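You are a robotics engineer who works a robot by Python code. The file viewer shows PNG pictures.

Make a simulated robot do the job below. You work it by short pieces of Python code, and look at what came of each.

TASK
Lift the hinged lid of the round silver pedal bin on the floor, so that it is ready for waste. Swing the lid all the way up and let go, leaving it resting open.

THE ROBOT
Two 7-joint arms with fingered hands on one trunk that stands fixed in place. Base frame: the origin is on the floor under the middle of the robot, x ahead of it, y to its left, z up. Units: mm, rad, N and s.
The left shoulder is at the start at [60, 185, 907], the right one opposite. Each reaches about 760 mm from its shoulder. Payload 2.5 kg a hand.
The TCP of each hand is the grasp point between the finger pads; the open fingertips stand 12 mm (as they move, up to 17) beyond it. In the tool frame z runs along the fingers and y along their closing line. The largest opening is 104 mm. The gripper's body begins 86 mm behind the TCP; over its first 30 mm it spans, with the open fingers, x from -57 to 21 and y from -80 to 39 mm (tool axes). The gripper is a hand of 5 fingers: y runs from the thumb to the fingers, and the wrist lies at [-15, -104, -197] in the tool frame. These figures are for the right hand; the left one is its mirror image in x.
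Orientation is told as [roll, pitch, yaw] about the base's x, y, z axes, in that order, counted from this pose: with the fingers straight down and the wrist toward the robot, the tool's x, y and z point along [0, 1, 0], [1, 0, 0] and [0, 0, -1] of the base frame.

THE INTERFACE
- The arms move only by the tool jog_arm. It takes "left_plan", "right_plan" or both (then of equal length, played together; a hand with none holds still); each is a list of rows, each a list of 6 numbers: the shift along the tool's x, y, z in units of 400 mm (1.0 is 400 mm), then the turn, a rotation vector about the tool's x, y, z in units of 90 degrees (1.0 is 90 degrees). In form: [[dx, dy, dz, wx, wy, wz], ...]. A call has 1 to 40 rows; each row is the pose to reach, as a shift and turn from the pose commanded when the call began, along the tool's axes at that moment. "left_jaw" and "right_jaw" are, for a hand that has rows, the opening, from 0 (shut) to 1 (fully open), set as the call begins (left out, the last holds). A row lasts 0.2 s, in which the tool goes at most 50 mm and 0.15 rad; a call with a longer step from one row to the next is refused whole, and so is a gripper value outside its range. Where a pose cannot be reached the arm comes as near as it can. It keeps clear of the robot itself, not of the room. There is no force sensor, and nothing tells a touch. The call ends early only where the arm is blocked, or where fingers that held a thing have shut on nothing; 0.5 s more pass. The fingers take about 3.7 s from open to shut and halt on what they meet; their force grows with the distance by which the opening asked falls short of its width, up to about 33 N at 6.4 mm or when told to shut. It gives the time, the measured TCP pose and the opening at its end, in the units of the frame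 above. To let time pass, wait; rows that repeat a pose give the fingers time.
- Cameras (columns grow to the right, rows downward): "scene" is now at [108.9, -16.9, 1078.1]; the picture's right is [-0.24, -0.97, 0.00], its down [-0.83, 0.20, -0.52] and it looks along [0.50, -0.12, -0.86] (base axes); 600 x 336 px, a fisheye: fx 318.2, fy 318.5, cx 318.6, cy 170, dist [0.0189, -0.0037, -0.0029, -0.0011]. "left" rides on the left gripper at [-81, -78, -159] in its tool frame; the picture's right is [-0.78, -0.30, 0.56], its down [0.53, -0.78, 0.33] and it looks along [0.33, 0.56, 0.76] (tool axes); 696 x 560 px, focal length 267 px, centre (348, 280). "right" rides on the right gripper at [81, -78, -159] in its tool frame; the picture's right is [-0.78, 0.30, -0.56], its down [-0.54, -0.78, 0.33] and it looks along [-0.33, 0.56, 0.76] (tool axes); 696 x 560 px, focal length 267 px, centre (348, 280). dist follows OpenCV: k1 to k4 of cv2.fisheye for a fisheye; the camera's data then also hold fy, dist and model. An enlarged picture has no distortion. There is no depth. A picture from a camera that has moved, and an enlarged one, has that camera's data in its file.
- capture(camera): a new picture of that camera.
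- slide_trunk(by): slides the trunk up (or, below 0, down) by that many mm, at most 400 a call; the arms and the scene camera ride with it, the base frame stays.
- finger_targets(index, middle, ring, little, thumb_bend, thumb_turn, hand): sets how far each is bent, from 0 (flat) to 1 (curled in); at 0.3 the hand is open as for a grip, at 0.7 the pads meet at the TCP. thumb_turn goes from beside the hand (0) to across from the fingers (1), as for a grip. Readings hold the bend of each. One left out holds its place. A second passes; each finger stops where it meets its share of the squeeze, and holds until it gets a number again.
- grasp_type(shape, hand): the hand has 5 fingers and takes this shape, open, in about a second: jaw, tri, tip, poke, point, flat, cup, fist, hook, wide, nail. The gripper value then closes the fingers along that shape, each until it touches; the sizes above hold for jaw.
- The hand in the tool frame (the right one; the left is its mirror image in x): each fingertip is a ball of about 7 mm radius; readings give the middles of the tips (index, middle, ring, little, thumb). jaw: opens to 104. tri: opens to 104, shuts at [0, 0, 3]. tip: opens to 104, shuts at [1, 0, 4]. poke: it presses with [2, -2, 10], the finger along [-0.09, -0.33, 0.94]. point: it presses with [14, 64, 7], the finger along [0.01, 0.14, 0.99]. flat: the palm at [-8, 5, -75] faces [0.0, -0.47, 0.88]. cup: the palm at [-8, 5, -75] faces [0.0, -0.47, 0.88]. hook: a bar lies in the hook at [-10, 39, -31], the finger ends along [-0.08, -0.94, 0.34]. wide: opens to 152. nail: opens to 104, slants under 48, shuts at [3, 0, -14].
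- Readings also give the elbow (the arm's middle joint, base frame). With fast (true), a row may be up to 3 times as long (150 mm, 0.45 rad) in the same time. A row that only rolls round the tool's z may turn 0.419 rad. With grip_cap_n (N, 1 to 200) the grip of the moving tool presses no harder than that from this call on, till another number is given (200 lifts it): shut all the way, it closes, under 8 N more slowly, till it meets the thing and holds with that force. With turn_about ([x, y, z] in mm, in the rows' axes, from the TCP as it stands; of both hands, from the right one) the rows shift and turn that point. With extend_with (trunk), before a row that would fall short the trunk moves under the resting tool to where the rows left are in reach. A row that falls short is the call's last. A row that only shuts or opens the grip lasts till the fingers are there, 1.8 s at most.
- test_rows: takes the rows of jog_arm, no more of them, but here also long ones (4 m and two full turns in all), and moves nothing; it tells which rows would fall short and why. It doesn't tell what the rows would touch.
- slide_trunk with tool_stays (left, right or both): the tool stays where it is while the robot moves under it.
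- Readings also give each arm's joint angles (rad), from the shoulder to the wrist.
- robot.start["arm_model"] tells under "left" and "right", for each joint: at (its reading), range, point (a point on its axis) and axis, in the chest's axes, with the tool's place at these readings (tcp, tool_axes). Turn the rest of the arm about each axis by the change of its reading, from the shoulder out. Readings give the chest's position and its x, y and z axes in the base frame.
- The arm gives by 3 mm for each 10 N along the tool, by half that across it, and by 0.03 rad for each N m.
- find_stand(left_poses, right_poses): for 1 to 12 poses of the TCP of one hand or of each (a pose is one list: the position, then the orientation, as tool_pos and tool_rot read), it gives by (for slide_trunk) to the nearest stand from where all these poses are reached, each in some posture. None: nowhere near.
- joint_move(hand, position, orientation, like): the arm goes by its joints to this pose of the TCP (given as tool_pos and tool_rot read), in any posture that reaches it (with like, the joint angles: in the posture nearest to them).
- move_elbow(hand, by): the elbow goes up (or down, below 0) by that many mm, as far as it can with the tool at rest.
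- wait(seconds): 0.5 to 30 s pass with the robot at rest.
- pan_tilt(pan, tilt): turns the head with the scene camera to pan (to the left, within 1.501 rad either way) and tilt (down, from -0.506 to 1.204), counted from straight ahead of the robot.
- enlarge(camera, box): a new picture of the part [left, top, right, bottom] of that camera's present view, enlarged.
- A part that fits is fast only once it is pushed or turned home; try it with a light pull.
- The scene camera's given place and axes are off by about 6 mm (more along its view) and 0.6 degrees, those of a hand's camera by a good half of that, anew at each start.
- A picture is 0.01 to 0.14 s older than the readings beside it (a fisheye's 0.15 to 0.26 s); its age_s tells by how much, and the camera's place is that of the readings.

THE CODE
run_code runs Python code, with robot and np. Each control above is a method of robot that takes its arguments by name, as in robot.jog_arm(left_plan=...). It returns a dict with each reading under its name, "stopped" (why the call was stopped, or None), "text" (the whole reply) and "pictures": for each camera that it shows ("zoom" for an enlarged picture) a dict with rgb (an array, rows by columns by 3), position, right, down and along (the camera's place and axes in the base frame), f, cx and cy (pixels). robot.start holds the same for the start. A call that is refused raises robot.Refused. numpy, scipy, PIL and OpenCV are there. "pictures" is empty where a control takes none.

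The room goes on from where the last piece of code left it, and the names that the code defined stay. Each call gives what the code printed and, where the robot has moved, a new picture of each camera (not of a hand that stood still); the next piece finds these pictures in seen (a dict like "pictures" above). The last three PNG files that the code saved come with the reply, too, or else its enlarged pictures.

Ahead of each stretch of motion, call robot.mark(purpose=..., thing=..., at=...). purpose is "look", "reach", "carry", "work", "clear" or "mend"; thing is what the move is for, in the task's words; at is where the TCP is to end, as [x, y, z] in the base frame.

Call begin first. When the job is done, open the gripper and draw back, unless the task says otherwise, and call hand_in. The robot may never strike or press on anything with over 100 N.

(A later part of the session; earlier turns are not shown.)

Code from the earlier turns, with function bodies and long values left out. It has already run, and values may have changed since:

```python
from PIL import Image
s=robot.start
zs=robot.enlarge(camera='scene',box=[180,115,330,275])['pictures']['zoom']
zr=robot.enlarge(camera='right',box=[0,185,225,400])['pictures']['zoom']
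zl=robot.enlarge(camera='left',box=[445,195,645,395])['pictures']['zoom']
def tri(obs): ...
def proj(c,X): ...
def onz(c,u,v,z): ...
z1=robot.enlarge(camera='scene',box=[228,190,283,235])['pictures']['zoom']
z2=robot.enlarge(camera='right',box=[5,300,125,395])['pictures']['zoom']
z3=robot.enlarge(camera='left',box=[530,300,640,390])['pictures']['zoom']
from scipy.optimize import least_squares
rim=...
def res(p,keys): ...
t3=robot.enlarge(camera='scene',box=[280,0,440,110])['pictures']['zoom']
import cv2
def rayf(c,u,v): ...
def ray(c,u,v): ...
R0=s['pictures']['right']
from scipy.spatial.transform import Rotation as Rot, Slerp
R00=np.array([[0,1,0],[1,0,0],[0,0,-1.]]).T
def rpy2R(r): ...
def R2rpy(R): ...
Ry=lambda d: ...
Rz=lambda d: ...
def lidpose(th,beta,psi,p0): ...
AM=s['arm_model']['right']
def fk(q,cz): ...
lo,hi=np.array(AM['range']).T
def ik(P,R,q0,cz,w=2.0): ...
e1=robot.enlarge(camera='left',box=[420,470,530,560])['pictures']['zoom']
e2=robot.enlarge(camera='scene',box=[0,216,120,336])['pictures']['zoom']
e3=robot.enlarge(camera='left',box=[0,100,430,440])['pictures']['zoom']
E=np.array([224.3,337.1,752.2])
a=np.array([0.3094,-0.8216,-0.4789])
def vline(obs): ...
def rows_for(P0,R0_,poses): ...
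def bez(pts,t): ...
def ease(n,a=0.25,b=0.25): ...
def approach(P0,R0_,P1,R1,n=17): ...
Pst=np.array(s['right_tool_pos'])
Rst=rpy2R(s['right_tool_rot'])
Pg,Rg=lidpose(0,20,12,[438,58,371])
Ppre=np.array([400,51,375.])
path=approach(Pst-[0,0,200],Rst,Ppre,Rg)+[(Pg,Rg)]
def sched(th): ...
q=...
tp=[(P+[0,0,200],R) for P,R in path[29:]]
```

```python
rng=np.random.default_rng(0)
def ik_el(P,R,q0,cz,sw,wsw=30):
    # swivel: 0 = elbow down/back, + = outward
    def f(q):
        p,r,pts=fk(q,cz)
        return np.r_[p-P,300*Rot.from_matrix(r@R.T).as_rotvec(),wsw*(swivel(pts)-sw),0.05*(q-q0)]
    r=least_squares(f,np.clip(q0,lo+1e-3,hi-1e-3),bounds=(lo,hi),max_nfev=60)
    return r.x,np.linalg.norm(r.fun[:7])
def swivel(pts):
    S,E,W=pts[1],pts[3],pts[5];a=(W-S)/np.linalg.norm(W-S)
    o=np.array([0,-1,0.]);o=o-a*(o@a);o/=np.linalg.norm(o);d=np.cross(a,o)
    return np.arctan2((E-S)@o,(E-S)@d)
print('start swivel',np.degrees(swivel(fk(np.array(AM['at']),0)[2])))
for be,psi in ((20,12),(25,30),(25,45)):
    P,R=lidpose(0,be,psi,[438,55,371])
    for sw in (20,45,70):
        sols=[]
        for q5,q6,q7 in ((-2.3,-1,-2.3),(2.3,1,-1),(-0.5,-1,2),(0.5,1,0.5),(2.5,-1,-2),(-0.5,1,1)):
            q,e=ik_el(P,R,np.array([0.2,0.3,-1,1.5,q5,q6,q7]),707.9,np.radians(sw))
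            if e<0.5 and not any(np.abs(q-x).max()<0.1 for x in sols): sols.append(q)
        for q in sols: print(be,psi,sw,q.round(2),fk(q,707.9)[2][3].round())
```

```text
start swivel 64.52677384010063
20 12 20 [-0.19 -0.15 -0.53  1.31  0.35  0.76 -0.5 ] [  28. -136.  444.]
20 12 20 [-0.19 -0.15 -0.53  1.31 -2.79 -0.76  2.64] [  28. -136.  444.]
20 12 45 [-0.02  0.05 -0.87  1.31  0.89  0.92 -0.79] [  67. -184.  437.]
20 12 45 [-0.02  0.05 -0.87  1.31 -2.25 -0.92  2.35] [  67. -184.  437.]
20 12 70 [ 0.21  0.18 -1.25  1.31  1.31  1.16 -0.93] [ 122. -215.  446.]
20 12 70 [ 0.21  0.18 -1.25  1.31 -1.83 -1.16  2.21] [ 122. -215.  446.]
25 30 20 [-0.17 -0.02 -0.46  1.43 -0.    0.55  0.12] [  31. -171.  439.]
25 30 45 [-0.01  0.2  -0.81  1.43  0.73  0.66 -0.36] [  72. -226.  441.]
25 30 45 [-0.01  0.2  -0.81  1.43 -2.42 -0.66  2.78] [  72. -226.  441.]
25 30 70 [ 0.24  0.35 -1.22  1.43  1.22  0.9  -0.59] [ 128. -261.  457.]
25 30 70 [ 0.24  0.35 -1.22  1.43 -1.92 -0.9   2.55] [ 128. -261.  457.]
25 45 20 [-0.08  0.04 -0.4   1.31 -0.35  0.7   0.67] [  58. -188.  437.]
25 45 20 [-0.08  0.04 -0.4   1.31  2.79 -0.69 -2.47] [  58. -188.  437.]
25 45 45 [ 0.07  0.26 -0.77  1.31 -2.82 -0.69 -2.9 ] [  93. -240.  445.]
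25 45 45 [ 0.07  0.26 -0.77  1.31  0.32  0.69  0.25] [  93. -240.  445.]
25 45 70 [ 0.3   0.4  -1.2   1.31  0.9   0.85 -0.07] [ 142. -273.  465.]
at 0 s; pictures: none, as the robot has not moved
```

```python
Rx=lambda d:Rot.from_euler('x',d,degrees=True).as_matrix()
B=Ry(-90)@R00
def lidang(R,th): return Rot.from_matrix(Ry(-th)@R@B.T).as_euler('ZYX',degrees=True)
for cz in (707.9,640):
  for sw in (45,65):
    print('cz',cz,'sw',sw)
    for psi in (50,65,80):
      for ga,ro in ((20,0),(20,15),(30,15),(20,30)):
        R=Rz(psi)@Ry(ga)@Rx(ro)@B
        q,e=ik_el(np.array([437,45,371.]),R,np.array([0.2,0.4,-1,1.4,-2.5,-0.7,-2.6]),cz,np.radians(sw),wsw=300)
        print(psi,ga,ro,q.round(2),round(e,1),fk(q,cz)[2][3].round())
r=robot.test_rows(right_plan=[[0,0,0.1,0,0,0]]);print(r)
```

```text
cz 707.9 sw 45
50 20 0 [ 0.13  0.37 -0.83  1.4  -2.86 -0.64 -3.  ] 43.8 [ 107. -270.  455.]
50 20 15 [ 0.07  0.32 -0.77  1.38 -2.86 -0.62 -2.87] 9.2 [  92. -257.  449.]
50 30 15 [ 0.04  0.37 -0.73  1.58 -2.86 -0.31 -2.88] 4.3 [  86. -271.  453.]
50 20 30 [ 0.02  0.29 -0.76  1.44 -2.63 -0.55 -2.91] 0.0 [  80. -250.  446.]
65 20 0 [ 0.23  0.42 -0.94  1.37 -2.86 -0.69 -2.89] 98.6 [ 129. -281.  464.]
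65 20 15 [ 0.17  0.39 -0.87  1.38 -2.86 -0.63 -2.72] 65.7 [ 115. -274.  458.]
65 30 15 [ 0.13  0.44 -0.83  1.59 -2.86 -0.31 -2.79] 65.8 [ 106. -287.  461.]
65 20 30 [ 0.11  0.37 -0.8   1.42 -2.86 -0.54 -2.55] 33.9 [ 103. -269.  454.]
80 20 0 [ 0.38  0.44 -1.08  1.22 -2.86 -0.89 -2.71] 152.4 [ 162. -284.  477.]
80 20 15 [ 0.29  0.44 -1.    1.3  -2.86 -0.75 -2.56] 121.6 [ 144. -284.  470.]
80 30 15 [ 0.24  0.5  -0.96  1.56 -2.86 -0.39 -2.68] 127.0 [ 129. -299.  473.]
80 20 30 [ 0.22  0.43 -0.92  1.39 -2.86 -0.59 -2.42] 92.2 [ 126. -283.  464.]
cz 707.9 sw 65
50 20 0 [ 0.31  0.46 -1.07  1.28 -2.73 -0.78 -3.  ] 7.1 [ 146. -288.  473.]
50 20 15 [ 0.27  0.44 -1.08  1.31 -2.51 -0.76 -3.  ] 12.0 [ 136. -283.  467.]
50 30 15 [ 0.27  0.52 -1.04  1.47 -2.49 -0.49 -3.  ] 25.9 [ 136. -304.  477.]
50 20 30 [ 0.23  0.41 -1.08  1.34 -2.29 -0.75 -3.  ] 19.1 [ 127. -278.  463.]
65 20 0 [ 0.43  0.46 -1.15  1.17 -2.86 -0.9  -2.75] 28.9 [ 172. -289.  485.]
65 20 15 [ 0.37  0.46 -1.08  1.21 -2.85 -0.81 -2.59] 0.0 [ 159. -288.  478.]
65 30 15 [ 0.37  0.55 -1.07  1.43 -2.86 -0.5  -2.59] 4.9 [ 155. -311.  488.]
65 20 30 [ 0.31  0.48 -1.08  1.33 -2.61 -0.67 -2.62] 0.0 [ 145. -293.  475.]
80 20 0 [ 0.58  0.41 -1.3   0.96 -2.86 -1.12 -2.59] 79.8 [ 203. -275.  497.]
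80 20 15 [ 0.5   0.44 -1.22  1.07 -2.86 -0.97 -2.43] 51.3 [ 188. -284.  491.]
80 30 15 [ 0.49  0.56 -1.21  1.35 -2.86 -0.65 -2.49] 63.0 [ 179. -312.  501.]
80 20 30 [ 0.44  0.47 -1.14  1.19 -2.86 -0.79 -2.26] 25.1 [ 173. -292.  486.]
cz 640 sw 45
50 20 0 [ 0.1   0.44 -0.77  1.7  -2.86 -0.4  -3.  ] 30.8 [  99. -288.  393.]
50 20 15 [ 0.04  0.4  -0.71  1.69 -2.82 -0.39 -2.88] 0.0 [  86. -278.  387.]
50 30 15 [ 0.05  0.44 -0.69  1.84 -2.69 -0.09 -3.  ] 3.3 [  87. -289.  392.]
50 20 30 [ 0.01  0.37 -0.72  1.71 -2.5  -0.36 -3.  ] 13.7 [  77. -271.  384.]
65 20 0 [ 0.22  0.51 -0.88  1.66 -2.86 -0.48 -2.85] 87.7 [ 125. -303.  405.]
65 20 15 [ 0.15  0.47 -0.8   1.67 -2.86 -0.41 -2.69] 54.6 [ 112. -295.  398.]
65 30 15 [ 0.14  0.5  -0.78  1.84 -2.86 -0.1  -2.73] 56.8 [ 109. -302.  401.]
65 20 30 [ 0.1   0.45 -0.74  1.7  -2.86 -0.31 -2.51] 22.8 [  99. -289.  393.]
80 20 0 [ 0.38  0.54 -1.02  1.53 -2.86 -0.67 -2.67] 142.1 [ 159. -310.  421.]
80 20 15 [ 0.29  0.53 -0.93  1.6  -2.86 -0.53 -2.53] 111.4 [ 140. -306.  412.]
80 30 15 [ 0.26  0.56 -0.9   1.8  -2.86 -0.2  -2.62] 118.8 [ 132. -314.  413.]
80 20 30 [ 0.21  0.51 -0.85  1.67 -2.86 -0.38 -2.38] 82.2 [ 124. -303.  405.]
cz 640 sw 65
50 20 0 [ 0.33  0.59 -1.02  1.59 -2.67 -0.56 -3.  ] 15.8 [ 145. -320.  422.]
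50 20 15 [ 0.29  0.56 -1.02  1.59 -2.46 -0.58 -3.  ] 29.3 [ 137. -314.  415.]
50 30 15 [ 0.3   0.63 -0.97  1.72 -2.43 -0.32 -3.  ] 41.4 [ 139. -330.  426.]
50 20 30 [ 0.25  0.53 -1.02  1.58 -2.24 -0.61 -3.  ] 43.2 [ 130. -307.  409.]
65 20 0 [ 0.45  0.6  -1.09  1.49 -2.86 -0.68 -2.7 ] 20.1 [ 169. -322.  434.]
65 20 15 [ 0.38  0.59 -1.04  1.55 -2.76 -0.57 -2.62] 0.0 [ 156. -321.  427.]
65 30 15 [ 0.4   0.66 -1.01  1.71 -2.85 -0.29 -2.52] 0.0 [ 157. -336.  438.]
65 20 30 [ 0.32  0.6  -1.04  1.66 -2.39 -0.46 -2.79] 0.0 [ 144. -323.  423.]
80 20 0 [ 0.61  0.57 -1.24  1.33 -2.86 -0.89 -2.54] 70.8 [ 201. -315.  449.]
80 20 15 [ 0.52  0.59 -1.16  1.41 -2.86 -0.75 -2.38] 42.8 [ 185. -319.  441.]
80 30 15 [ 0.53  0.67 -1.16  1.61 -2.86 -0.47 -2.41] 57.2 [ 181. -338.  452.]
80 20 30 [ 0.45  0.6  -1.08  1.5  -2.86 -0.58 -2.2 ] 17.6 [ 170. -324.  435.]
{'stopped': None, 'text': 'every row is in reach\nright fingertips at the last pose, as now bent (base frame): [[555.0, -160.0, 698.0], [556.0, -177.0, 697.0], [556.0, -194.0, 701.0], [554.0, -209.0, 720.0], [438.0, -166.0, 699.0]]', 'every row is in reach': '', 'right fingertips at the last pose, as now bent (base frame)': [[555.0, -160.0, 698.0], [556.0, -177.0, 697.0], [556.0, -194.0, 701.0], [554.0, -209.0, 720.0], [438.0, -166.0, 699.0]], 'pictures': {}}
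at 0 s; pictures: scene
```

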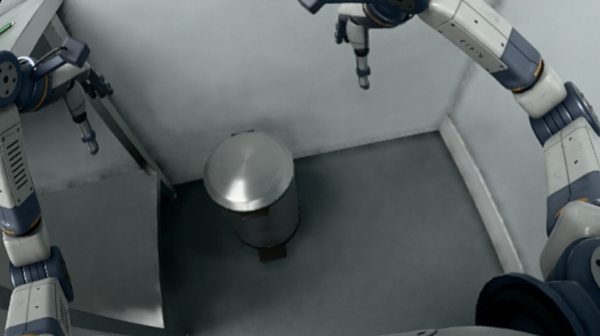

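```python
AM=s['arm_model']['left'];lo,hi=np.array(AM['range']).T
def swivel(pts):
    S,E,W=pts[1],pts[3],pts[5];a=(W-S)/np.linalg.norm(W-S)
    o=np.array([0,1,0.]);o=o-a*(o@a);o/=np.linalg.norm(o);d=-np.cross(a,o)
    return np.arctan2((E-S)@o,(E-S)@d)
def elb(pts,sw):
    S,E,W=pts[1],pts[3],pts[5];a=(W-S)/np.linalg.norm(W-S)
    o=np.array([0,1,0.]);o=o-a*(o@a);o/=np.linalg.norm(o);d=-np.cross(a,o)
    c=S+a*((E-S)@a);r=np.linalg.norm(E-c);sw=np.radians(sw)
    return c+r*(o*np.sin(sw)+d*np.cos(sw))
Pst=np.array(s['left_tool_pos']);Rst=rpy2R(s['left_tool_rot'])
def approach(P0,R0_,P1,R1,n=17):
    sl=Slerp([0,1],Rot.from_matrix([R0_,R1]))
    return [(bez([P0,P0+[-10,-120,-30],P1+[-20,5,70],P1],t),sl(min(1,t)).as_matrix()) for t in ease(n,0.2,0.25)]
def sched(th,ps0=0): return np.interp(th,[0,80,100,110],[20,-20,-35,-47]),np.interp(th,[0,90],[ps0,-10])
for dz,ps0 in ((-200,0),(-160,0)):
    cz=907.9+dz
    Pg,Rg=lidpose(0,20,ps0,[438,62,371]);Ppre=np.array([400,62,374.])
    path=approach(Pst+[0,0,dz],Rst,Ppre,Rg)+[(Pg,Rg)]
    for th in range(5,106,5):
        be,ps=sched(th,ps0);path.append(lidpose(th,be,ps,[436,62,371]))
    q=np.array(AM['at'])
    for P,R in path:
        q,e=ik(P,R,q,cz);pts=fk(q,cz)[2]
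        print(P.round(),q.round(2),round(e,1),'sw',round(np.degrees(swivel(pts))),'elbow',pts[3].round(),'e65',elb(pts,65).round(),'wrist',pts[5].round(),'cam',(P+R@[-81,-78,-159]).round())
    tp=[(P-[0,0,dz],R) for P,R in path]
    print(robot.test_rows(left_plan=rows_for(Pst,Rst,tp))['text'])
```

```text
.74  0.33 -0.61  1.95 -0.   -1.24  0.76] 0.0 sw 37 elbow [247. 262. 528.] e65 [269. 323. 605.] wrist [380. 102. 685.] cam [417.   2. 680.]
[601.  62. 603.] [ 0.83  0.31 -0.6   1.83  0.08 -1.24  0.72] 0.0 sw 36 elbow [263. 255. 543.] e65 [279. 317. 620.] wrist [405. 104. 701.] cam [441.   3. 696.]
[622.  62. 609.] [ 0.91  0.27 -0.58  1.71  0.15 -1.23  0.68] 0.0 sw 35 elbow [277. 248. 559.] e65 [289. 309. 634.] wrist [430. 105. 716.] cam [465.   5. 710.]
[643.  62. 614.] [ 0.99  0.24 -0.57  1.56  0.21 -1.21  0.64] 0.0 sw 34 elbow [290. 239. 576.] e65 [298. 298. 647.] wrist [456. 107. 728.] cam [491.   7. 721.]
[664.  62. 616.] [ 1.05  0.21 -0.57  1.42  0.25 -1.16  0.6 ] 0.0 sw 33 elbow [300. 230. 591.] e65 [306. 286. 657.] wrist [480. 109. 734.] cam [514.   8. 728.]
[686.  62. 617.] [ 1.12  0.17 -0.56  1.26  0.29 -1.1   0.56] 0.0 sw 32 elbow [309. 221. 607.] e65 [313. 272. 666.] wrist [505. 111. 739.] cam [538.  10. 732.]
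[708.  62. 616.] [ 1.2   0.13 -0.56  1.07  0.32 -1.03  0.51] 0.0 sw 32 elbow [317. 208. 626.] e65 [320. 253. 677.] wrist [529. 111. 742.] cam [562.  10. 734.]
[729.  62. 613.] [ 1.29  0.07 -0.55  0.84  0.35 -0.93  0.44] 0.0 sw 31 elbow [324. 193. 649.] e65 [327. 228. 688.] wrist [553. 111. 742.] cam [586.  10. 735.]
[750.  62. 608.] [ 1.37  0.01 -0.55  0.6   0.38 -0.78  0.38] 0.0 sw 30 elbow [328. 177. 671.] e65 [330. 200. 697.] wrist [572. 111. 735.] cam [605.  10. 727.]
every row is in reach
left fingertips at the last pose, as now bent (base frame): [[802.0, 55.0, 831.0], [805.0, 71.0, 828.0], [805.0, 89.0, 829.0], [796.0, 107.0, 842.0], [697.0, 61.0, 780.0]]
[465. 247. 606.] [ 0.71  0.6  -0.09  2.04  0.65 -1.95  0.35] 0.0 sw 32 elbow [222. 335. 591.] e65 [185. 415. 678.] wrist [357. 262. 801.] cam [384. 166. 764.]
[463. 235. 602.] [ 0.67  0.58 -0.1   2.1   0.62 -1.93  0.38] 0.0 sw 32 elbow [217. 332. 583.] e65 [184. 414. 673.] wrist [348. 250. 793.] cam [376. 154. 757.]
[460. 216. 595.] [ 0.6   0.56 -0.12  2.19  0.55 -1.88  0.43] 0.0 sw 31 elbow [207. 326. 570.] e65 [182. 412. 665.] wrist [332. 232. 778.] cam [363. 136. 743.]
[455. 193. 582.] [ 0.49  0.53 -0.17  2.31  0.43 -1.79  0.48] 0.0 sw 32 elbow [188. 320. 551.] e65 [178. 409. 651.] wrist [310. 208. 752.] cam [344. 112. 721.]
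[448. 171. 567.] [ 0.37  0.52 -0.24  2.4   0.27 -1.67  0.53] 0.0 sw 32 elbow [163. 314. 534.] e65 [174. 403. 634.] wrist [288. 186. 723.] cam [325.  90. 695.]
[440. 151. 550.] [ 0.23  0.5  -0.34  2.46  0.07 -1.53  0.59] 0.0 sw 34 elbow [133. 309. 519.] e65 [166. 394. 612.] wrist [267. 166. 691.] cam [306.  70. 666.]
[432. 133. 531.] [ 0.08  0.49 -0.44  2.48 -0.16 -1.36  0.66] 0.0 sw 36 elbow [ 98. 304. 508.] e65 [153. 382. 587.] wrist [246. 148. 655.] cam [288.  52. 634.]
[423. 117. 511.] [-0.06  0.47 -0.52  2.45 -0.42 -1.18  0.75] 0.0 sw 37 elbow [ 63. 298. 502.] e65 [132. 369. 562.] wrist [227. 132. 618.] cam [271.  36. 600.]
[416. 103. 490.] [-0.19  0.44 -0.59  2.37 -0.69 -0.99  0.9 ] 0.0 sw 38 elbow [ 30. 290. 500.] e65 [108. 355. 543.] wrist [211. 119. 578.] cam [255.  23. 565.]
[409.  92. 469.] [-0.28  0.41 -0.63  2.26 -0.99 -0.84  1.12] 0.0 sw 39 elbow [  6. 281. 501.] e65 [ 86. 342. 529.] wrist [196. 107. 538.] cam [242.  11. 529.]
[403.  82. 448.] [-0.3   0.4  -0.69  2.12 -1.33 -0.79  1.43] 0.0 sw 42 elbow [ -1. 279. 501.] e65 [ 70. 329. 519.] wrist [185.  97. 497.] cam [231.   1. 492.]
[399.  74. 427.] [-0.27  0.42 -0.78  1.96 -1.6  -0.86  1.72] 0.0 sw 47 elbow [  7. 281. 500.] e65 [ 60. 315. 510.] wrist [177.  89. 456.] cam [224.  -7. 455.]
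[397.  68. 407.] [-0.21  0.4  -0.87  1.77 -1.8  -0.97  1.95] 0.0 sw 52 elbow [ 20. 277. 496.] e65 [ 58. 299. 503.] wrist [174.  83. 415.] cam [220. -13. 419.]
[397.  64. 392.] [-0.15  0.38 -0.93  1.61 -1.92 -1.08  2.11] 0.0 sw 55 elbow [ 32. 269. 492.] e65 [ 60. 285. 496.] wrist [174.  79. 383.] cam [220. -17. 390.]
[398.  63. 382.] [-0.11  0.35 -0.96  1.48 -1.99 -1.15  2.21] 0.0 sw 56 elbow [ 42. 261. 489.] e65 [ 64. 273. 492.] wrist [176.  78. 361.] cam [221. -18. 370.]
[399.  62. 376.] [-0.09  0.32 -0.97  1.4  -2.03 -1.2   2.26] 0.0 sw 57 elbow [ 48. 255. 487.] e65 [ 68. 266. 490.] wrist [178.  77. 348.] cam [223. -19. 359.]
[400.  62. 374.] [-0.08  0.32 -0.98  1.37 -2.04 -1.22  2.28] 0.0 sw 57 elbow [ 50. 253. 486.] e65 [ 69. 263. 489.] wrist [179.  77. 343.] cam [224. -19. 355.]
[438.  62. 371.] [ 0.01  0.28 -0.96  1.27 -2.02 -1.17  2.32] 0.0 sw 55 elbow [ 75. 243. 484.] e65 [ 96. 254. 489.] wrist [217.  77. 340.] cam [262. -19. 352.]
[437.  62. 393.] [-0.03  0.33 -0.92  1.47 -1.94 -1.07  2.2 ] 0.0 sw 54 elbow [ 64. 257. 487.] e65 [ 91. 273. 494.] wrist [215.  79. 372.] cam [260. -17. 382.]
[440.  62. 414.] [-0.06  0.36 -0.88  1.63 -1.85 -0.97  2.07] 0.0 sw 52 elbow [ 57. 267. 490.] e65 [ 91. 287. 499.] wrist [217.  81. 403.] cam [262. -16. 411.]
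[445.  62. 435.] [-0.08  0.38 -0.84  1.76 -1.72 -0.89  1.92] 0.0 sw 50 elbow [ 53. 272. 492.] e65 [ 94. 299. 505.] wrist [222.  83. 433.] cam [266. -14. 440.]
[452.  62. 456.] [-0.08  0.39 -0.79  1.88 -1.56 -0.82  1.76] 0.0 sw 47 elbow [ 53. 274. 492.] e65 [102. 308. 510.] wrist [229.  85. 464.] cam [272. -13. 469.]
[460.  62. 476.] [-0.06  0.4  -0.76  1.97 -1.37 -0.79  1.57] 0.0 sw 46 elbow [ 60. 276. 493.] e65 [114. 314. 516.] wrist [238.  87. 493.] cam [281. -11. 497.]
[470.  62. 495.] [-0.    0.41 -0.75  2.04 -1.15 -0.81  1.39] 0.0 sw 45 elbow [ 74. 279. 495.] e65 [129. 320. 523.] wrist [250.  88. 522.] cam [292. -10. 525.]
[482.  62. 513.] [ 0.08  0.42 -0.75  2.1  -0.95 -0.86  1.25] 0.0 sw 45 elbow [ 95. 283. 498.] e65 [148. 324. 532.] wrist [263.  90. 549.] cam [304.  -8. 551.]
[495.  62. 530.] [ 0.17  0.43 -0.74  2.12 -0.76 -0.92  1.13] 0.0 sw 45 elbow [118. 285. 503.] e65 [168. 326. 544.] wrist [278.  92. 576.] cam [319.  -6. 576.]
[510.  62. 546.] [ 0.27  0.43 -0.73  2.13 -0.59 -0.99  1.04] 0.0 sw 44 elbow [142. 284. 510.] e65 [188. 328. 557.] wrist [296.  94. 601.] cam [335.  -5. 600.]
[526.  62. 560.] [ 0.37  0.42 -0.71  2.11 -0.44 -1.04  0.97] 0.0 sw 44 elbow [166. 283. 519.] e65 [208. 328. 572.] wrist [314.  96. 624.] cam [354.  -3. 623.]
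[543.  62. 573.] [ 0.47  0.41 -0.69  2.07 -0.3  -1.09  0.92] 0.0 sw 42 elbow [189. 280. 529.] e65 [226. 328. 589.] wrist [335.  98. 646.] cam [373.  -2. 644.]
[562.  62. 585.] [ 0.57  0.39 -0.67  2.   -0.18 -1.12  0.87] 0.0 sw 41 elbow [210. 275. 541.] e65 [242. 326. 605.] wrist [357. 100. 666.] cam [394.   0. 663.]
[581.  62. 595.] [ 0.66  0.37 -0.66  1.92 -0.07 -1.14  0.83] 0.0 sw 40 elbow [230. 270. 555.] e65 [256. 322. 621.] wrist [380. 102. 685.] cam [417.   2. 680.]
[601.  62. 603.] [ 0.75  0.34 -0.64  1.82  0.02 -1.14  0.79] 0.0 sw 39 elbow [247. 264. 569.] e65 [269. 316. 636.] wrist [405. 104. 701.] cam [441.   3. 696.]
[622.  62. 609.] [ 0.83  0.31 -0.63  1.7   0.1  -1.14  0.74] 0.0 sw 38 elbow [263. 256. 584.] e65 [280. 308. 650.] wrist [430. 105. 716.] cam [465.   5. 710.]
[643.  62. 614.] [ 0.91  0.28 -0.62  1.56  0.18 -1.12  0.7 ] 0.0 sw 37 elbow [278. 247. 600.] e65 [291. 298. 663.] wrist [456. 107. 728.] cam [491.   7. 721.]
[664.  62. 616.] [ 0.98  0.24 -0.62  1.42  0.22 -1.07  0.66] 0.0 sw 36 elbow [289. 238. 614.] e65 [300. 287. 673.] wrist [480. 109. 734.] cam [514.   8. 728.]
[686.  62. 617.] [ 1.05  0.2  -0.61  1.27  0.27 -1.01  0.61] 0.0 sw 36 elbow [299. 228. 629.] e65 [308. 273. 683.] wrist [505. 111. 739.] cam [538.  10. 732.]
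[708.  62. 616.] [ 1.13  0.15 -0.62  1.08  0.31 -0.94  0.56] 0.0 sw 35 elbow [310. 215. 647.] e65 [316. 254. 694.] wrist [529. 111. 742.] cam [562.  10. 734.]
[729.  62. 613.] [ 1.22  0.09 -0.61  0.85  0.35 -0.86  0.49] 0.0 sw 35 elbow [319. 199. 670.] e65 [324. 229. 706.] wrist [553. 111. 742.] cam [586.  10. 735.]
[750.  62. 608.] [ 1.3   0.03 -0.61  0.61  0.38 -0.71  0.42] 0.0 sw 34 elbow [325. 181. 691.] e65 [328. 201. 715.] wrist [572. 111. 735.] cam [605.  10. 727.]
every row is in reach
left fingertips at the last pose, as now bent (base frame): [[802.0, 55.0, 791.0], [805.0, 71.0, 788.0], [805.0, 89.0, 789.0], [796.0, 107.0, 802.0], [697.0, 61.0, 740.0]]
at 0 s; pictures: scene
```

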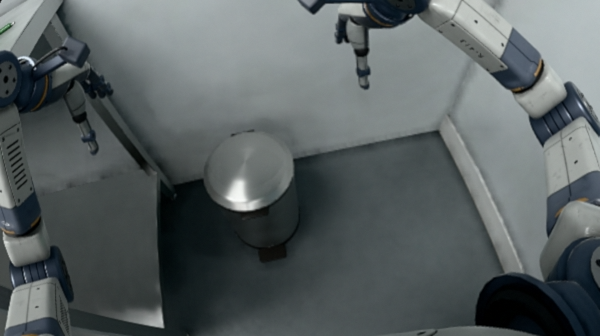

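```python
robot.mark(purpose='reach',thing='lid of the pedal bin',at=[400,62,375])
r=robot.pan_tilt(pan=0.1,tilt=0.78)
r=robot.slide_trunk(by=-180)
print(r['text'])
Pst=np.array(r['left_tool_pos']);Rst=rpy2R(r['left_tool_rot']);cz=r['chest position'][2]
def approach(P0,R0_,P1,R1,n=18):
    sl=Slerp([0,1],Rot.from_matrix([R0_,R1]))
    return [(bez([P0,P0+[10,-190,-15],P1+[-15,0,75],P1],t),sl(min(1,t)**1.35).as_matrix()) for t in ease(n,0.2,0.3)]
Pg,Rg=lidpose(0,20,0,[438,62,371]);Ppre=np.array([400,62,375.])
path=approach(Pst,Rst,Ppre,Rg)
q=np.array(r['left_joint angles']);pp,rp=Pst,Rst
for P,R in path:
    q,e=ik(P,R,q,cz);pts=fk(q,cz)[2]
    print(P.round(),round(np.linalg.norm(P-pp)),round(Rot.from_matrix(R@rp.T).magnitude(),3),q.round(2),'elbow',pts[3].round(),'e65',elb(pts,65).round(),'fing',(P+R@[10,60,4]).round(),'cam',(P+R@[-81,-78,-159]).round());pp,rp=P,R
print(robot.test_rows(left_plan=rows_for(Pst,Rst,path+[(Pg,Rg)]+[lidpose(th,*sched(th),[436,62,371]) for th in range(5,106,5)]))['text'])
```

```text
t: 4.0
left_tool_pos: [463.7, 250.2, 587.3]
left_tool_rot: [-0.001, -0.002, 0.0]
left_grip_width: 103.5
left_shape: jaw
left_bend: [0.3, 0.3, 0.3, 0.3, 0.3, 0.97]
left_fingertips: [[-6.2, 58.1, 3.1], [10.8, 58.6, 4.2], [28.2, 59.8, 0.8], [43.4, 57.2, -19.3], [0.1, -59.2, 1.7]]
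left_joint angles: [0.724, 0.6, -0.086, 2.023, 0.663, -1.969, 0.344]
left_elbow: [223.9, 332.9, 573.3]
right_tool_pos: [496.9, -166.0, 561.4]
right_tool_rot: [0.001, 0.0, 0.0]
right_grip_width: 103.7
right_shape: jaw
right_bend: [0.3, 0.3, 0.3, 0.3, 0.3, 0.97]
right_fingertips: [[5.4, 56.9, 2.7], [-10.4, 58.3, 3.4], [-27.8, 58.9, -0.3], [-42.4, 56.6, -19.4], [-0.6, -58.6, 2.1]]
right_joint angles: [1.131, 0.805, -0.895, 1.934, -2.272, 1.595, -2.276]
right_elbow: [244.2, -367.5, 655.5]
trunk travel left (down, up): [-122.0, 818.0]
chest position: [0.2, 0.5, 727.4]
chest axes: [[1.0, 0.0, 0.0], [0.0, 1.0, 0.0], [0.0, 0.0, 1.0]]
head pan, tilt: [0.098, 0.782]
[464. 244. 587.] 6 0.003 [ 0.73  0.59 -0.1   2.03  0.65 -1.97  0.36] elbow [225. 334. 572.] e65 [189. 413. 659.] fing [524. 254. 583.] cam [385. 164. 746.]
[464. 228. 585.] 17 0.014 [ 0.73  0.56 -0.14  2.06  0.62 -1.97  0.39] elbow [228. 326. 569.] e65 [196. 409. 659.] fing [525. 238. 582.] cam [384. 147. 743.]
[464. 202. 581.] 26 0.033 [ 0.72  0.52 -0.2   2.12  0.56 -1.97  0.45] elbow [230. 315. 562.] e65 [206. 401. 656.] fing [524. 212. 580.] cam [378. 121. 735.]
[462. 171. 572.] 32 0.057 [ 0.68  0.47 -0.28  2.19  0.46 -1.94  0.52] elbow [228. 302. 550.] e65 [217. 391. 648.] fing [522. 181. 574.] cam [367.  90. 722.]
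[457. 145. 560.] 30 0.069 [ 0.62  0.44 -0.37  2.27  0.34 -1.88  0.58] elbow [218. 294. 536.] e65 [223. 380. 635.] fing [517. 155. 567.] cam [352.  64. 703.]
[450. 123. 547.] 27 0.077 [ 0.54  0.43 -0.47  2.34  0.19 -1.81  0.64] elbow [203. 289. 522.] e65 [225. 369. 616.] fing [509. 133. 558.] cam [335.  42. 681.]
[443. 105. 531.] 25 0.084 [ 0.44  0.43 -0.57  2.39  0.02 -1.7   0.71] elbow [181. 288. 509.] e65 [219. 357. 592.] fing [501. 115. 547.] cam [316.  24. 655.]
[435.  91. 514.] 24 0.09 [ 0.33  0.45 -0.68  2.41 -0.18 -1.58  0.78] elbow [155. 291. 497.] e65 [202. 345. 562.] fing [491. 101. 535.] cam [297.  10. 626.]
[426.  80. 495.] 23 0.095 [ 0.22  0.48 -0.78  2.4  -0.4  -1.44  0.88] elbow [127. 297. 490.] e65 [174. 336. 534.] fing [480.  90. 522.] cam [279.  -0. 594.]
[418.  73. 476.] 22 0.1 [ 0.11  0.51 -0.87  2.36 -0.64 -1.29  1.02] elbow [100. 303. 487.] e65 [139. 328. 512.] fing [469.  83. 508.] cam [262.  -8. 559.]
[411.  68. 456.] 22 0.104 [ 0.03  0.53 -0.95  2.27 -0.9  -1.18  1.2 ] elbow [ 79. 308. 487.] e65 [106. 323. 499.] fing [458.  78. 493.] cam [247. -13. 523.]
[405.  65. 436.] 21 0.108 [-0.02  0.54 -1.01  2.14 -1.16 -1.12  1.43] elbow [ 67. 310. 488.] e65 [ 81. 317. 492.] fing [448.  75. 478.] cam [234. -16. 485.]
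[400.  63. 417.] 20 0.112 [-0.02  0.54 -1.08  1.99 -1.41 -1.13  1.67] elbow [ 65. 309. 487.] e65 [ 65. 309. 487.] fing [439.  73. 463.] cam [226. -18. 446.]
[399.  62. 401.] 16 0.096 [-0.    0.52 -1.14  1.83 -1.58 -1.18  1.85] elbow [ 68. 303. 484.] e65 [ 60. 300. 482.] fing [432.  72. 451.] cam [222. -19. 413.]
[398.  62. 389.] 12 0.076 [ 0.02  0.49 -1.17  1.7  -1.69 -1.24  1.98] elbow [ 73. 295. 480.] e65 [ 60. 290. 478.] fing [428.  72. 442.] cam [221. -19. 388.]
[399.  62. 381.] 8 0.055 [ 0.04  0.46 -1.2   1.59 -1.76 -1.29  2.07] elbow [ 77. 288. 477.] e65 [ 63. 282. 475.] fing [426.  72. 435.] cam [222. -19. 370.]
[400.  62. 377.] 5 0.034 [ 0.05  0.44 -1.21  1.52 -1.8  -1.33  2.12] elbow [ 80. 282. 475.] e65 [ 65. 276. 473.] fing [425.  72. 431.] cam [223. -19. 360.]
[400.  62. 375.] 2 0.011 [ 0.05  0.43 -1.21  1.5  -1.82 -1.34  2.14] elbow [ 81. 280. 475.] e65 [ 66. 274. 472.] fing [424.  72. 430.] cam [224. -19. 356.]
every row is in reach
left fingertips at the last pose, as now bent (base frame): [[804.0, 55.0, 630.0], [806.0, 72.0, 627.0], [807.0, 89.0, 628.0], [797.0, 107.0, 642.0], [698.0, 61.0, 579.0]]
at 4 s; pictures: scene, right, left
```

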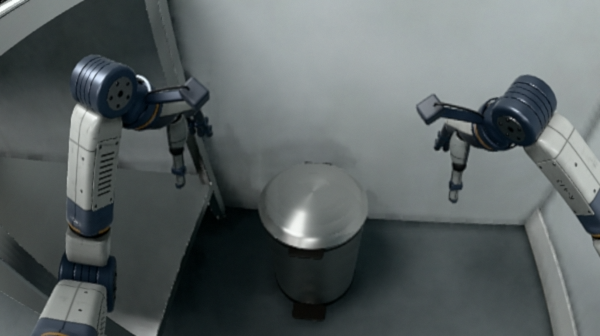

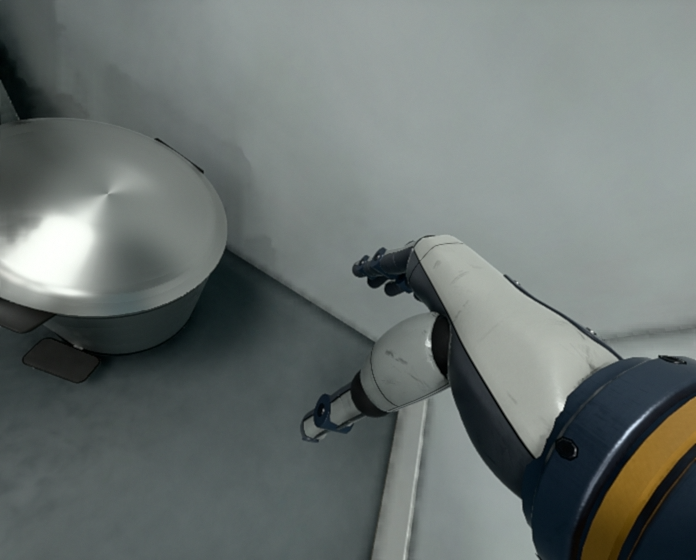

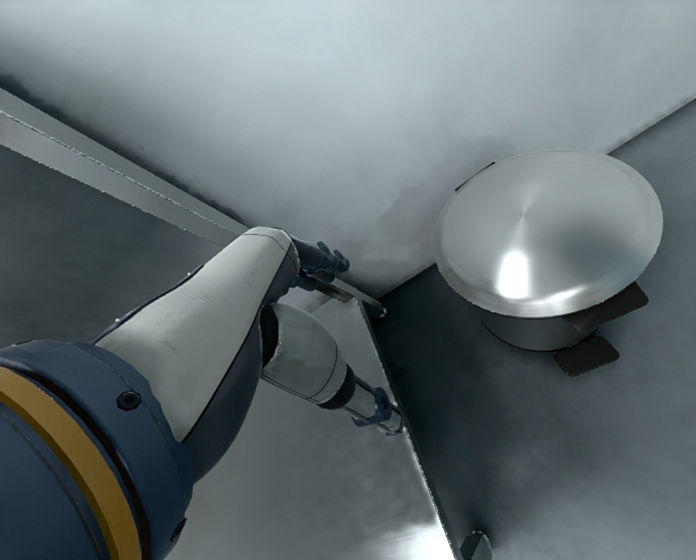

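```python
S1,R1c,L1=seen['scene'],seen['right'],seen['left']
zs1=robot.enlarge(camera='scene',box=[230,150,400,330])['pictures']['zoom']
zr1=robot.enlarge(camera='right',box=[0,100,350,390])['pictures']['zoom']
robot.mark(purpose='reach',thing='lid of the pedal bin',at=Ppre.tolist())
r=robot.jog_arm(left_plan=rows_for(Pst,Rst,path),left_jaw=0.32)
Pc,Rc=path[-1]
print(r['text'])
Lc=robot.capture(camera='left')['pictures']['left']
u,v=proj(Lc,[425,62,372]);print(u,v)
a1=robot.enlarge(camera='left',box=[int(u-90),int(v-72),int(u+90),int(v+72)])['pictures']['zoom']
a2=robot.enlarge(camera='scene',box=[265,215,355,305])['pictures']['zoom']
def show(z,n,pts=(),g=0.6):
    im=np.ascontiguousarray((255*(z['rgb']/255.)**g).astype(np.uint8))
    for X in pts:
        p=proj(z,X)
        if np.all(np.abs(p)<5000): cv2.circle(im,(int(round(p[0])),int(round(p[1]))),2,(255,0,0),-1)
    Image.fromarray(im).save(n+'.png')
def tips(r):
    return [np.array(r['left_tool_pos'])+rpy2R(r['left_tool_rot'])@t for t in r['left_fingertips']]
tab=[[426,35,373],[426,94,373],[451.3,27.2,373],[451.3,102,373]]
print(np.round(tips(r),1))
show(a1,'a1',tab+tips(r));show(a2,'a2',tab+tips(r))
```

```text
t: 8.0
left_tool_pos: [399.9, 62.6, 374.1]
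left_tool_rot: [0.003, -1.22, -0.003]
left_grip_width: 34.2
left_shape: jaw
left_bend: [0.57, 0.57, 0.57, 0.57, 0.57, 1.0]
left_fingertips: [[-5.9, 23.5, 3.7], [11.1, 23.8, 2.6], [27.3, 23.7, -0.1], [42.5, 25.9, -12.6], [0.0, -23.7, 2.9]]
left_joint angles: [0.11, 0.445, -1.295, 1.491, -1.756, -1.391, 2.135]
left_elbow: [96.7, 282.8, 478.5]
right_tool_pos: [496.2, -165.7, 561.3]
right_tool_rot: [0.001, 0.0, 0.0]
right_grip_width: 103.7
right_shape: jaw
right_bend: [0.3, 0.3, 0.3, 0.3, 0.3, 0.97]
right_fingertips: [[5.4, 56.9, 2.7], [-10.4, 58.3, 3.4], [-27.8, 58.9, -0.3], [-42.4, 56.6, -19.4], [-0.6, -58.6, 2.1]]
right_joint angles: [1.131, 0.805, -0.895, 1.934, -2.274, 1.595, -2.276]
right_elbow: [243.0, -367.8, 652.0]
left joints allow a turn about the tool's z of: [4.712, -1.571]
trunk travel left (down, up): [-122.0, 818.0]
chest position: [0.2, 0.5, 727.0]
chest axes: [[1.0, 0.0, 0.0], [0.0, 1.0, 0.0], [0.0, 0.0, 1.0]]
head pan, tilt: [0.098, 0.782]
365.35805078303747 327.09783164566426
[[411.4  56.7 394.9]
 [410.5  73.7 395.6]
 [408.   89.9 396.4]
 [397.  105.1 402.8]
 [394.5  62.6 350.8]]
at 8 s; pictures: scene, left, a1.png, a2.png
```

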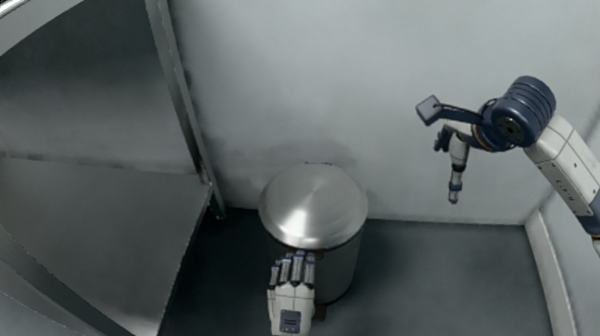

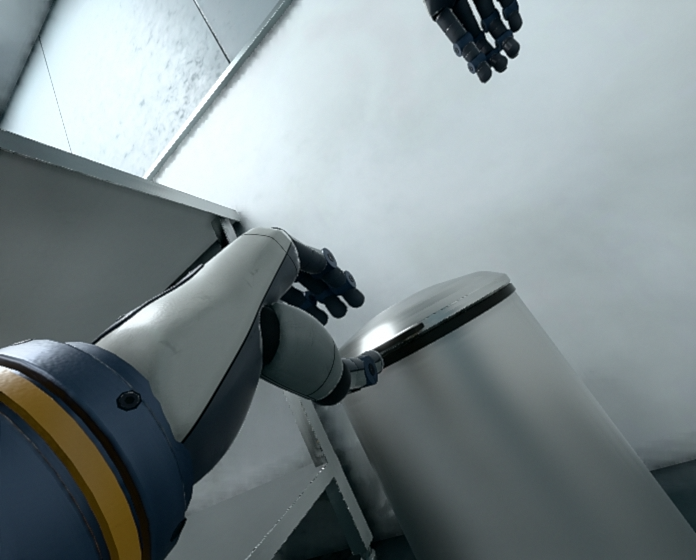

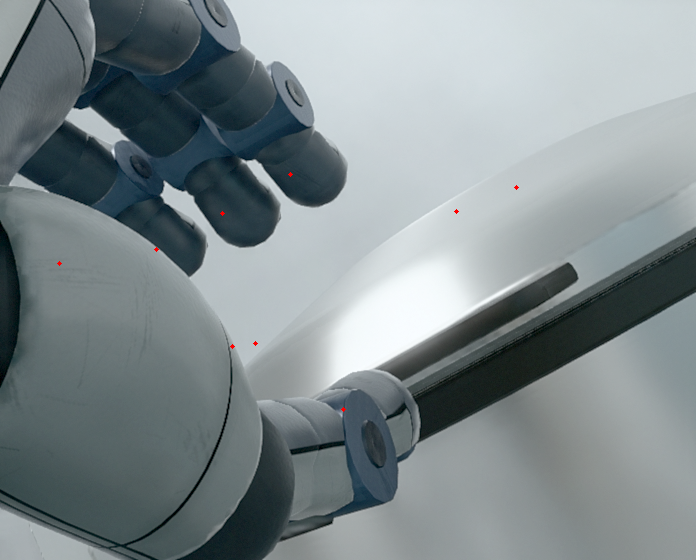

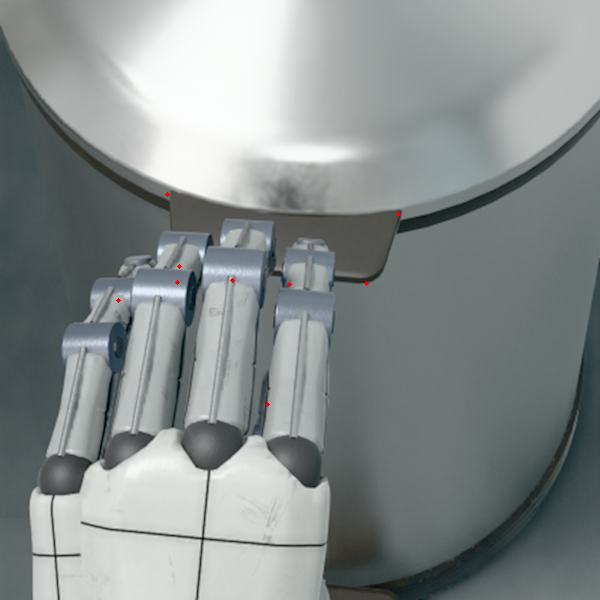

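```python
show(zs1,'zs1');show(zr1,'zr1')
im=Image.fromarray((255*(L1['rgb']/255.)**0.6).astype(np.uint8)).crop((420,130,680,390)).resize((1040,1040),Image.BICUBIC);im.save('L1c.png')
print({k:v for k,v in a1.items() if k!='rgb'})
```

```text
{'position': array([223.1, -18.5, 354.5]), 'right': array([ 0.4194, -0.7763, -0.4707]), 'down': array([ 0.0467,  0.5362, -0.8428]), 'along': array([0.9066, 0.3315, 0.2611]), 'f': 1031.1, 'cx': 282.3, 'cy': 98.3, 'age_s': 0.026}
at 8 s; pictures: zs1.png, zr1.png, L1c.png
```

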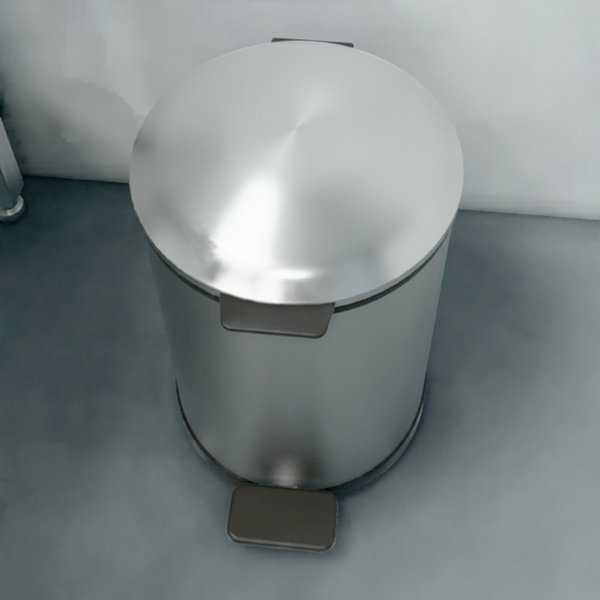

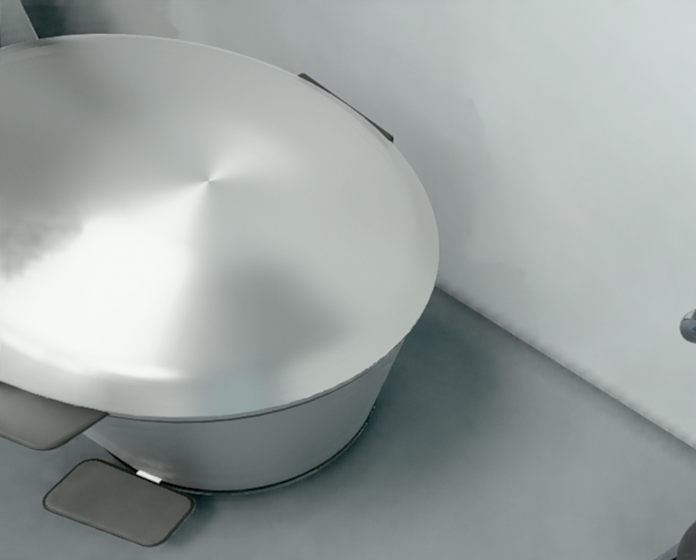

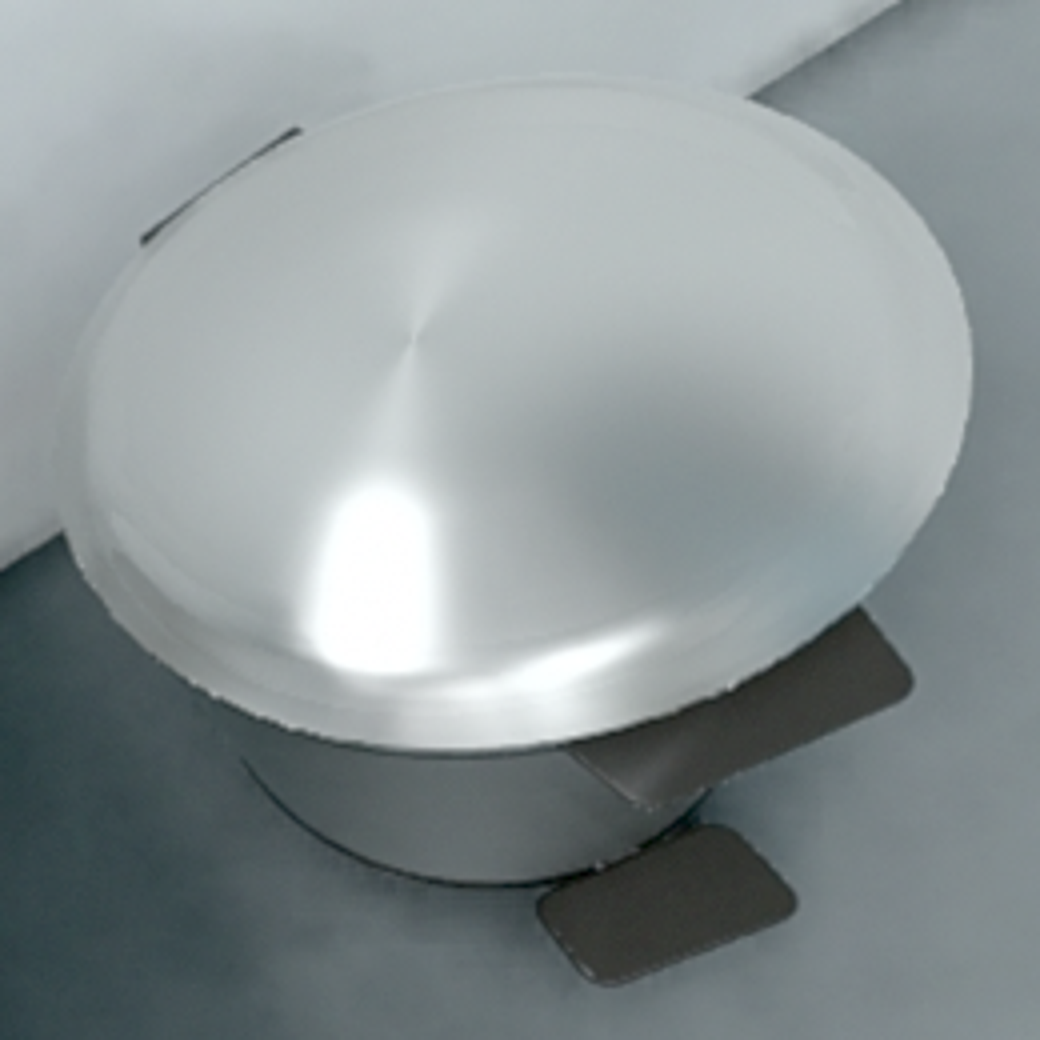

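```python
b1=robot.enlarge(camera='left',box=[330,245,530,405])['pictures']['zoom']
b2=robot.enlarge(camera='left',box=[420,0,540,96])['pictures']['zoom']
b3=robot.enlarge(camera='right',box=[0,230,200,390])['pictures']['zoom']
rt=[np.array(r['right_tool_pos'])+rpy2R(r['right_tool_rot'])@t for t in r['right_fingertips']]
show(b1,'b1',g=0.9);show(b2,'b2',rt);show(b3,'b3',tips(r))
```

```text
at 8 s; pictures: b1.png, b2.png, b3.png
```

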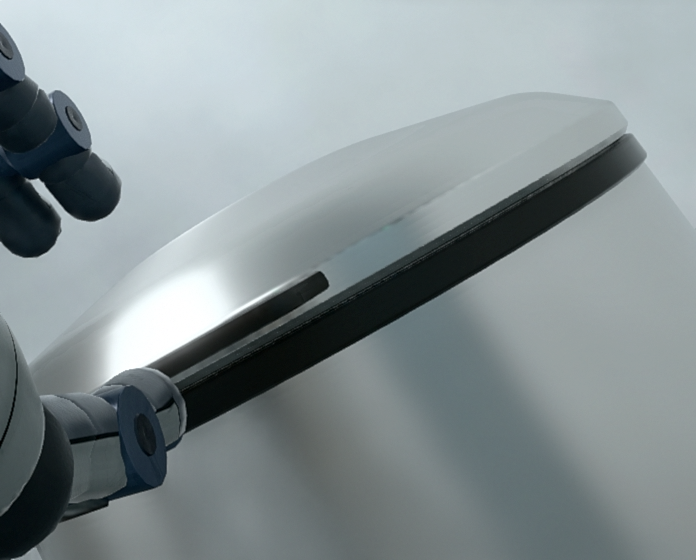

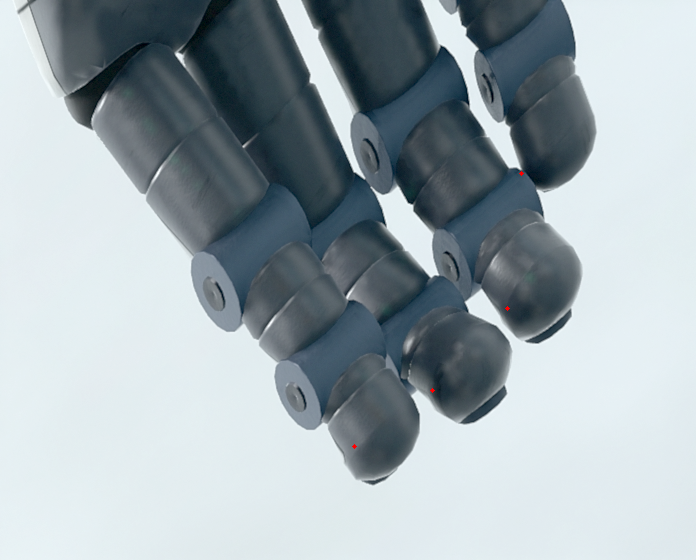

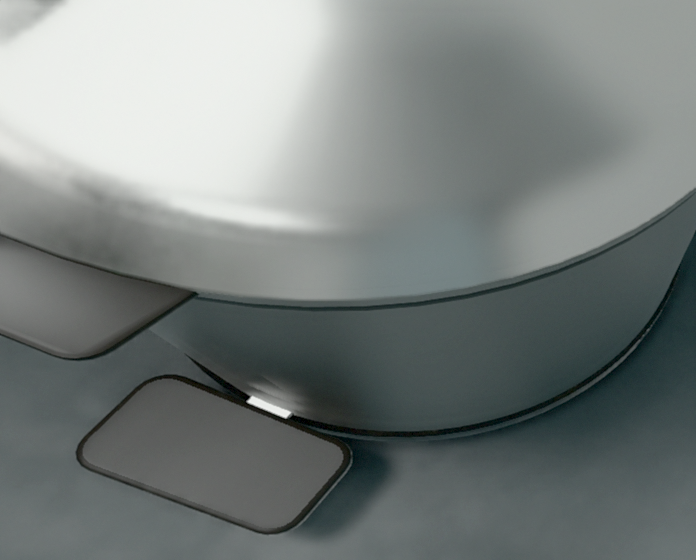

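```python
l1=lambda u,v:(L1,'l',420+u/4,130+v/4)
OB={'apex':[(zs,'s',287,173),(zr,'r',318,194),(zl,'l',305,201),(zs1,'s',297,128),(zr1,'r',209,181),l1(413,341)],
'hl':[(zs,'s',235,80),(zr,'r',402,62),(zl,'l',157,123),(zs1,'s',273,39),(zr1,'r',302,74),l1(142,241)],
'hr':[(zs,'s',318,65),(zr,'r',495,119),(zl,'l',243,69),(zs1,'s',353,44),(zr1,'r',394,139),l1(299,129)],
'trl':[(z1,'s',186,289),(z2,'r',131,102),(z3,'l',165,250),(zs1,'s',220,293),l1(567,746),(a2,'s',170,192)],
'trr':[(z1,'s',406,241),(z2,'r',486,251),(z3,'l',477,110),(zs1,'s',335,303),(b3,'r',194,292),l1(860,604),(a2,'s',401,210),(a1,'l',570,262),(b1,'l',321,271)],
'pedal':[(zs,'s',381,497),(zr,'r',214,480),(zl,'l',440,474),(zs1,'s',283,517),(zr1,'r',119,502),l1(668,905)]}
lt=tips(r);rt0=[np.array(s['right_tool_pos'])+rpy2R(s['right_tool_rot'])@t for t in s['right_fingertips']]
KN=[(lt[0],a1,'l',313,173),(lt[1],a1,'l',247,213),(lt[2],a1,'l',175,246),(rt[0],b2,'l',378,435),(rt[1],b2,'l',463,370),(rt[2],b2,'l',533,287),(rt[3],b2,'l',553,145),
(rt0[4],t3,'s',294,435),(rt0[0],t3,'s',209,277),(rt0[4],R0,'r',313,429),(rt0[0],R0,'r',362,269)]
def corr(c,e):
    A=np.array([c['right'],c['down'],c['along']]).T
    A2=A@Rot.from_rotvec(e[3:]).as_matrix()
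    d=dict(c);d['position']=np.array(c['position'])+A@e[:3];d['right'],d['down'],d['along']=A2.T
    return d
names=list(OB)
def f(x):
    E={k:x[6*i:6*i+6] for i,k in enumerate('srl')};out=[]
    for i,n in enumerate(names):
        X=x[18+3*i:21+3*i]
        for c,k,u,v in OB[n]: out+=list((proj(corr(c,E[k]),X)-[u,v])/c['f']/0.002)
    for X,c,k,u,v in KN: out+=list((proj(corr(c,E[k]),X)-[u,v])/c['f']/0.008)
    for k,(a,b) in zip('srl',((5,0.008),(3,0.005),(3,0.005))): out+=list(E[k][:3]/a)+list(E[k][3:]/b)
    return np.array(out)
x0=np.r_[np.zeros(18),np.concatenate([tri([(c,u,v) for c,k,u,v in OB[n]])[0] for n in names])]
sol=least_squares(f,x0,x_scale='jac',loss='soft_l1',f_scale=2);x=sol.x
EC={k:x[6*i:6*i+6] for i,k in enumerate('srl')}
sd=np.sqrt(np.diag(np.linalg.inv(sol.jac.T@sol.jac)))
for k in EC: print(k,EC[k][:3].round(1),np.degrees(EC[k][3:]).round(2))
PT={n:x[18+3*i:21+3*i] for i,n in enumerate(names)}
for i,n in enumerate(names): print(n,PT[n].round(1),sd[18+3*i:21+3*i].round(1))
print(np.round(sol.fun,1))
zt=PT['trr'][2]
for c,k,pts in ((z2,'r',[(80,222),(340,325)]),(z3,'l',[(290,316),(515,221)]),(zs1,'s',[(230,329),(315,335)])):
    print([onz(corr(c,EC[k]),*p,zt).round(1) for p in pts])
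def res(p):
    return [np.hypot(*(onz(corr(rim[k][0],EC[k]),u,v,p[2])[:2]-p[:2]))-p[3] for k in 'rl' for u,v in rim[k][1]]
print(least_squares(res,[567,64,360,120]).x)
def onx(c,u,v,x_):
    p,d=ray(c,u,v);return p+d*(x_-p[0])/d[0]
A1=corr(a1,EC['l'])
print('tab front top/bottom',onx(A1,450,327,428).round(1),onx(A1,462,348,428).round(1))
print('skirt bottom, ring top, ring bottom',[onx(A1,*p,449).round(1) for p in [(466,354),(469,361),(487,399)]])
```

```text
s [-2.1  2.1  0.3] [-0.46 -0.25  0.14]
r [-0.3 -0.4  4.5] [ 0.42 -0.29 -0.36]
l [-3.7 -1.9  0.3] [-0.38 -0.37  0.31]
apex [573.   70.2 390.1] [1.1 0.8 1.4]
hl [694.2 104.3 359.3] [1.9 0.9 2.1]
hr [695.   36.3 358.2] [1.8 0.9 2.1]
trl [453.  107.7 356.6] [1.  0.9 1.7]
trr [453.9  31.2 356.3] [0.9 0.7 0.7]
pedal [420.8  70.5  53.8] [1.3 1.1 3.6]
[ 0.2  0.2 -0.2 -0.7 -0.4  1.5 -0.7 -0.1  0.3  0.2  0.5 -0.7  0.2  0.2
  0.5 -1.1 -0.2  0.9 -0.6  0.3 -0.2  0.2  0.6 -0.5  0.1 -0.2 -0.1 -1.1
 -0.8  0.9  0.   0.6 -0.   0.5  0.6 -0.7  0.6  0.3 -0.3  0.3  0.9  1.2
  0.   0.4 -1.1 -1.7  0.1 -0.   0.1 -0.3  0.2 -0.3 -0.1  1.   0.  -0.2
 -0.   0.9  0.1 -1.9  0.2  0.  -0.5  0.3 -0.2  0.2 -0.2 -0.2  0.1 -0.9
  0.2  0.8 -0.4 -0.2 -0.1  2.5 -0.5 -1.5  0.4  0.4  0.1  0.4  0.8  0.7
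  0.5 -0.4  0.   0.2  0.5  0.1  0.   0.5  0.  -1.2  0.4 -0.8  0.2 -3.
 -0.9  0.2 -0.4  0.4  0.1 -1.  -0.5  0.3 -0.1 -0.1  1.5  1.5 -1.  -1.2
 -1.2 -0.6  0.1 -1.3 -1.3  1.1]
[array([427.5,  96.3, 356.3]), array([427.7,  43.2, 356.3])]
[array([428.5,  94.3, 356.3]), array([428.6,  41.6, 356.3])]
[array([428.2,  97. , 356.3]), array([429.3,  42.1, 356.3])]
[572.29343998  69.47991348 359.74585691 124.0263605 ]
tab front top/bottom [428.   53.7 356.8] [428.   53.7 352.1]
skirt bottom, ring top, ring bottom [array([449. ,  60.7, 350. ]), array([449. ,  60.9, 348.4]), array([449. ,  61.7, 339.5])]
at 8 s; pictures: none, as the robot has not moved
```

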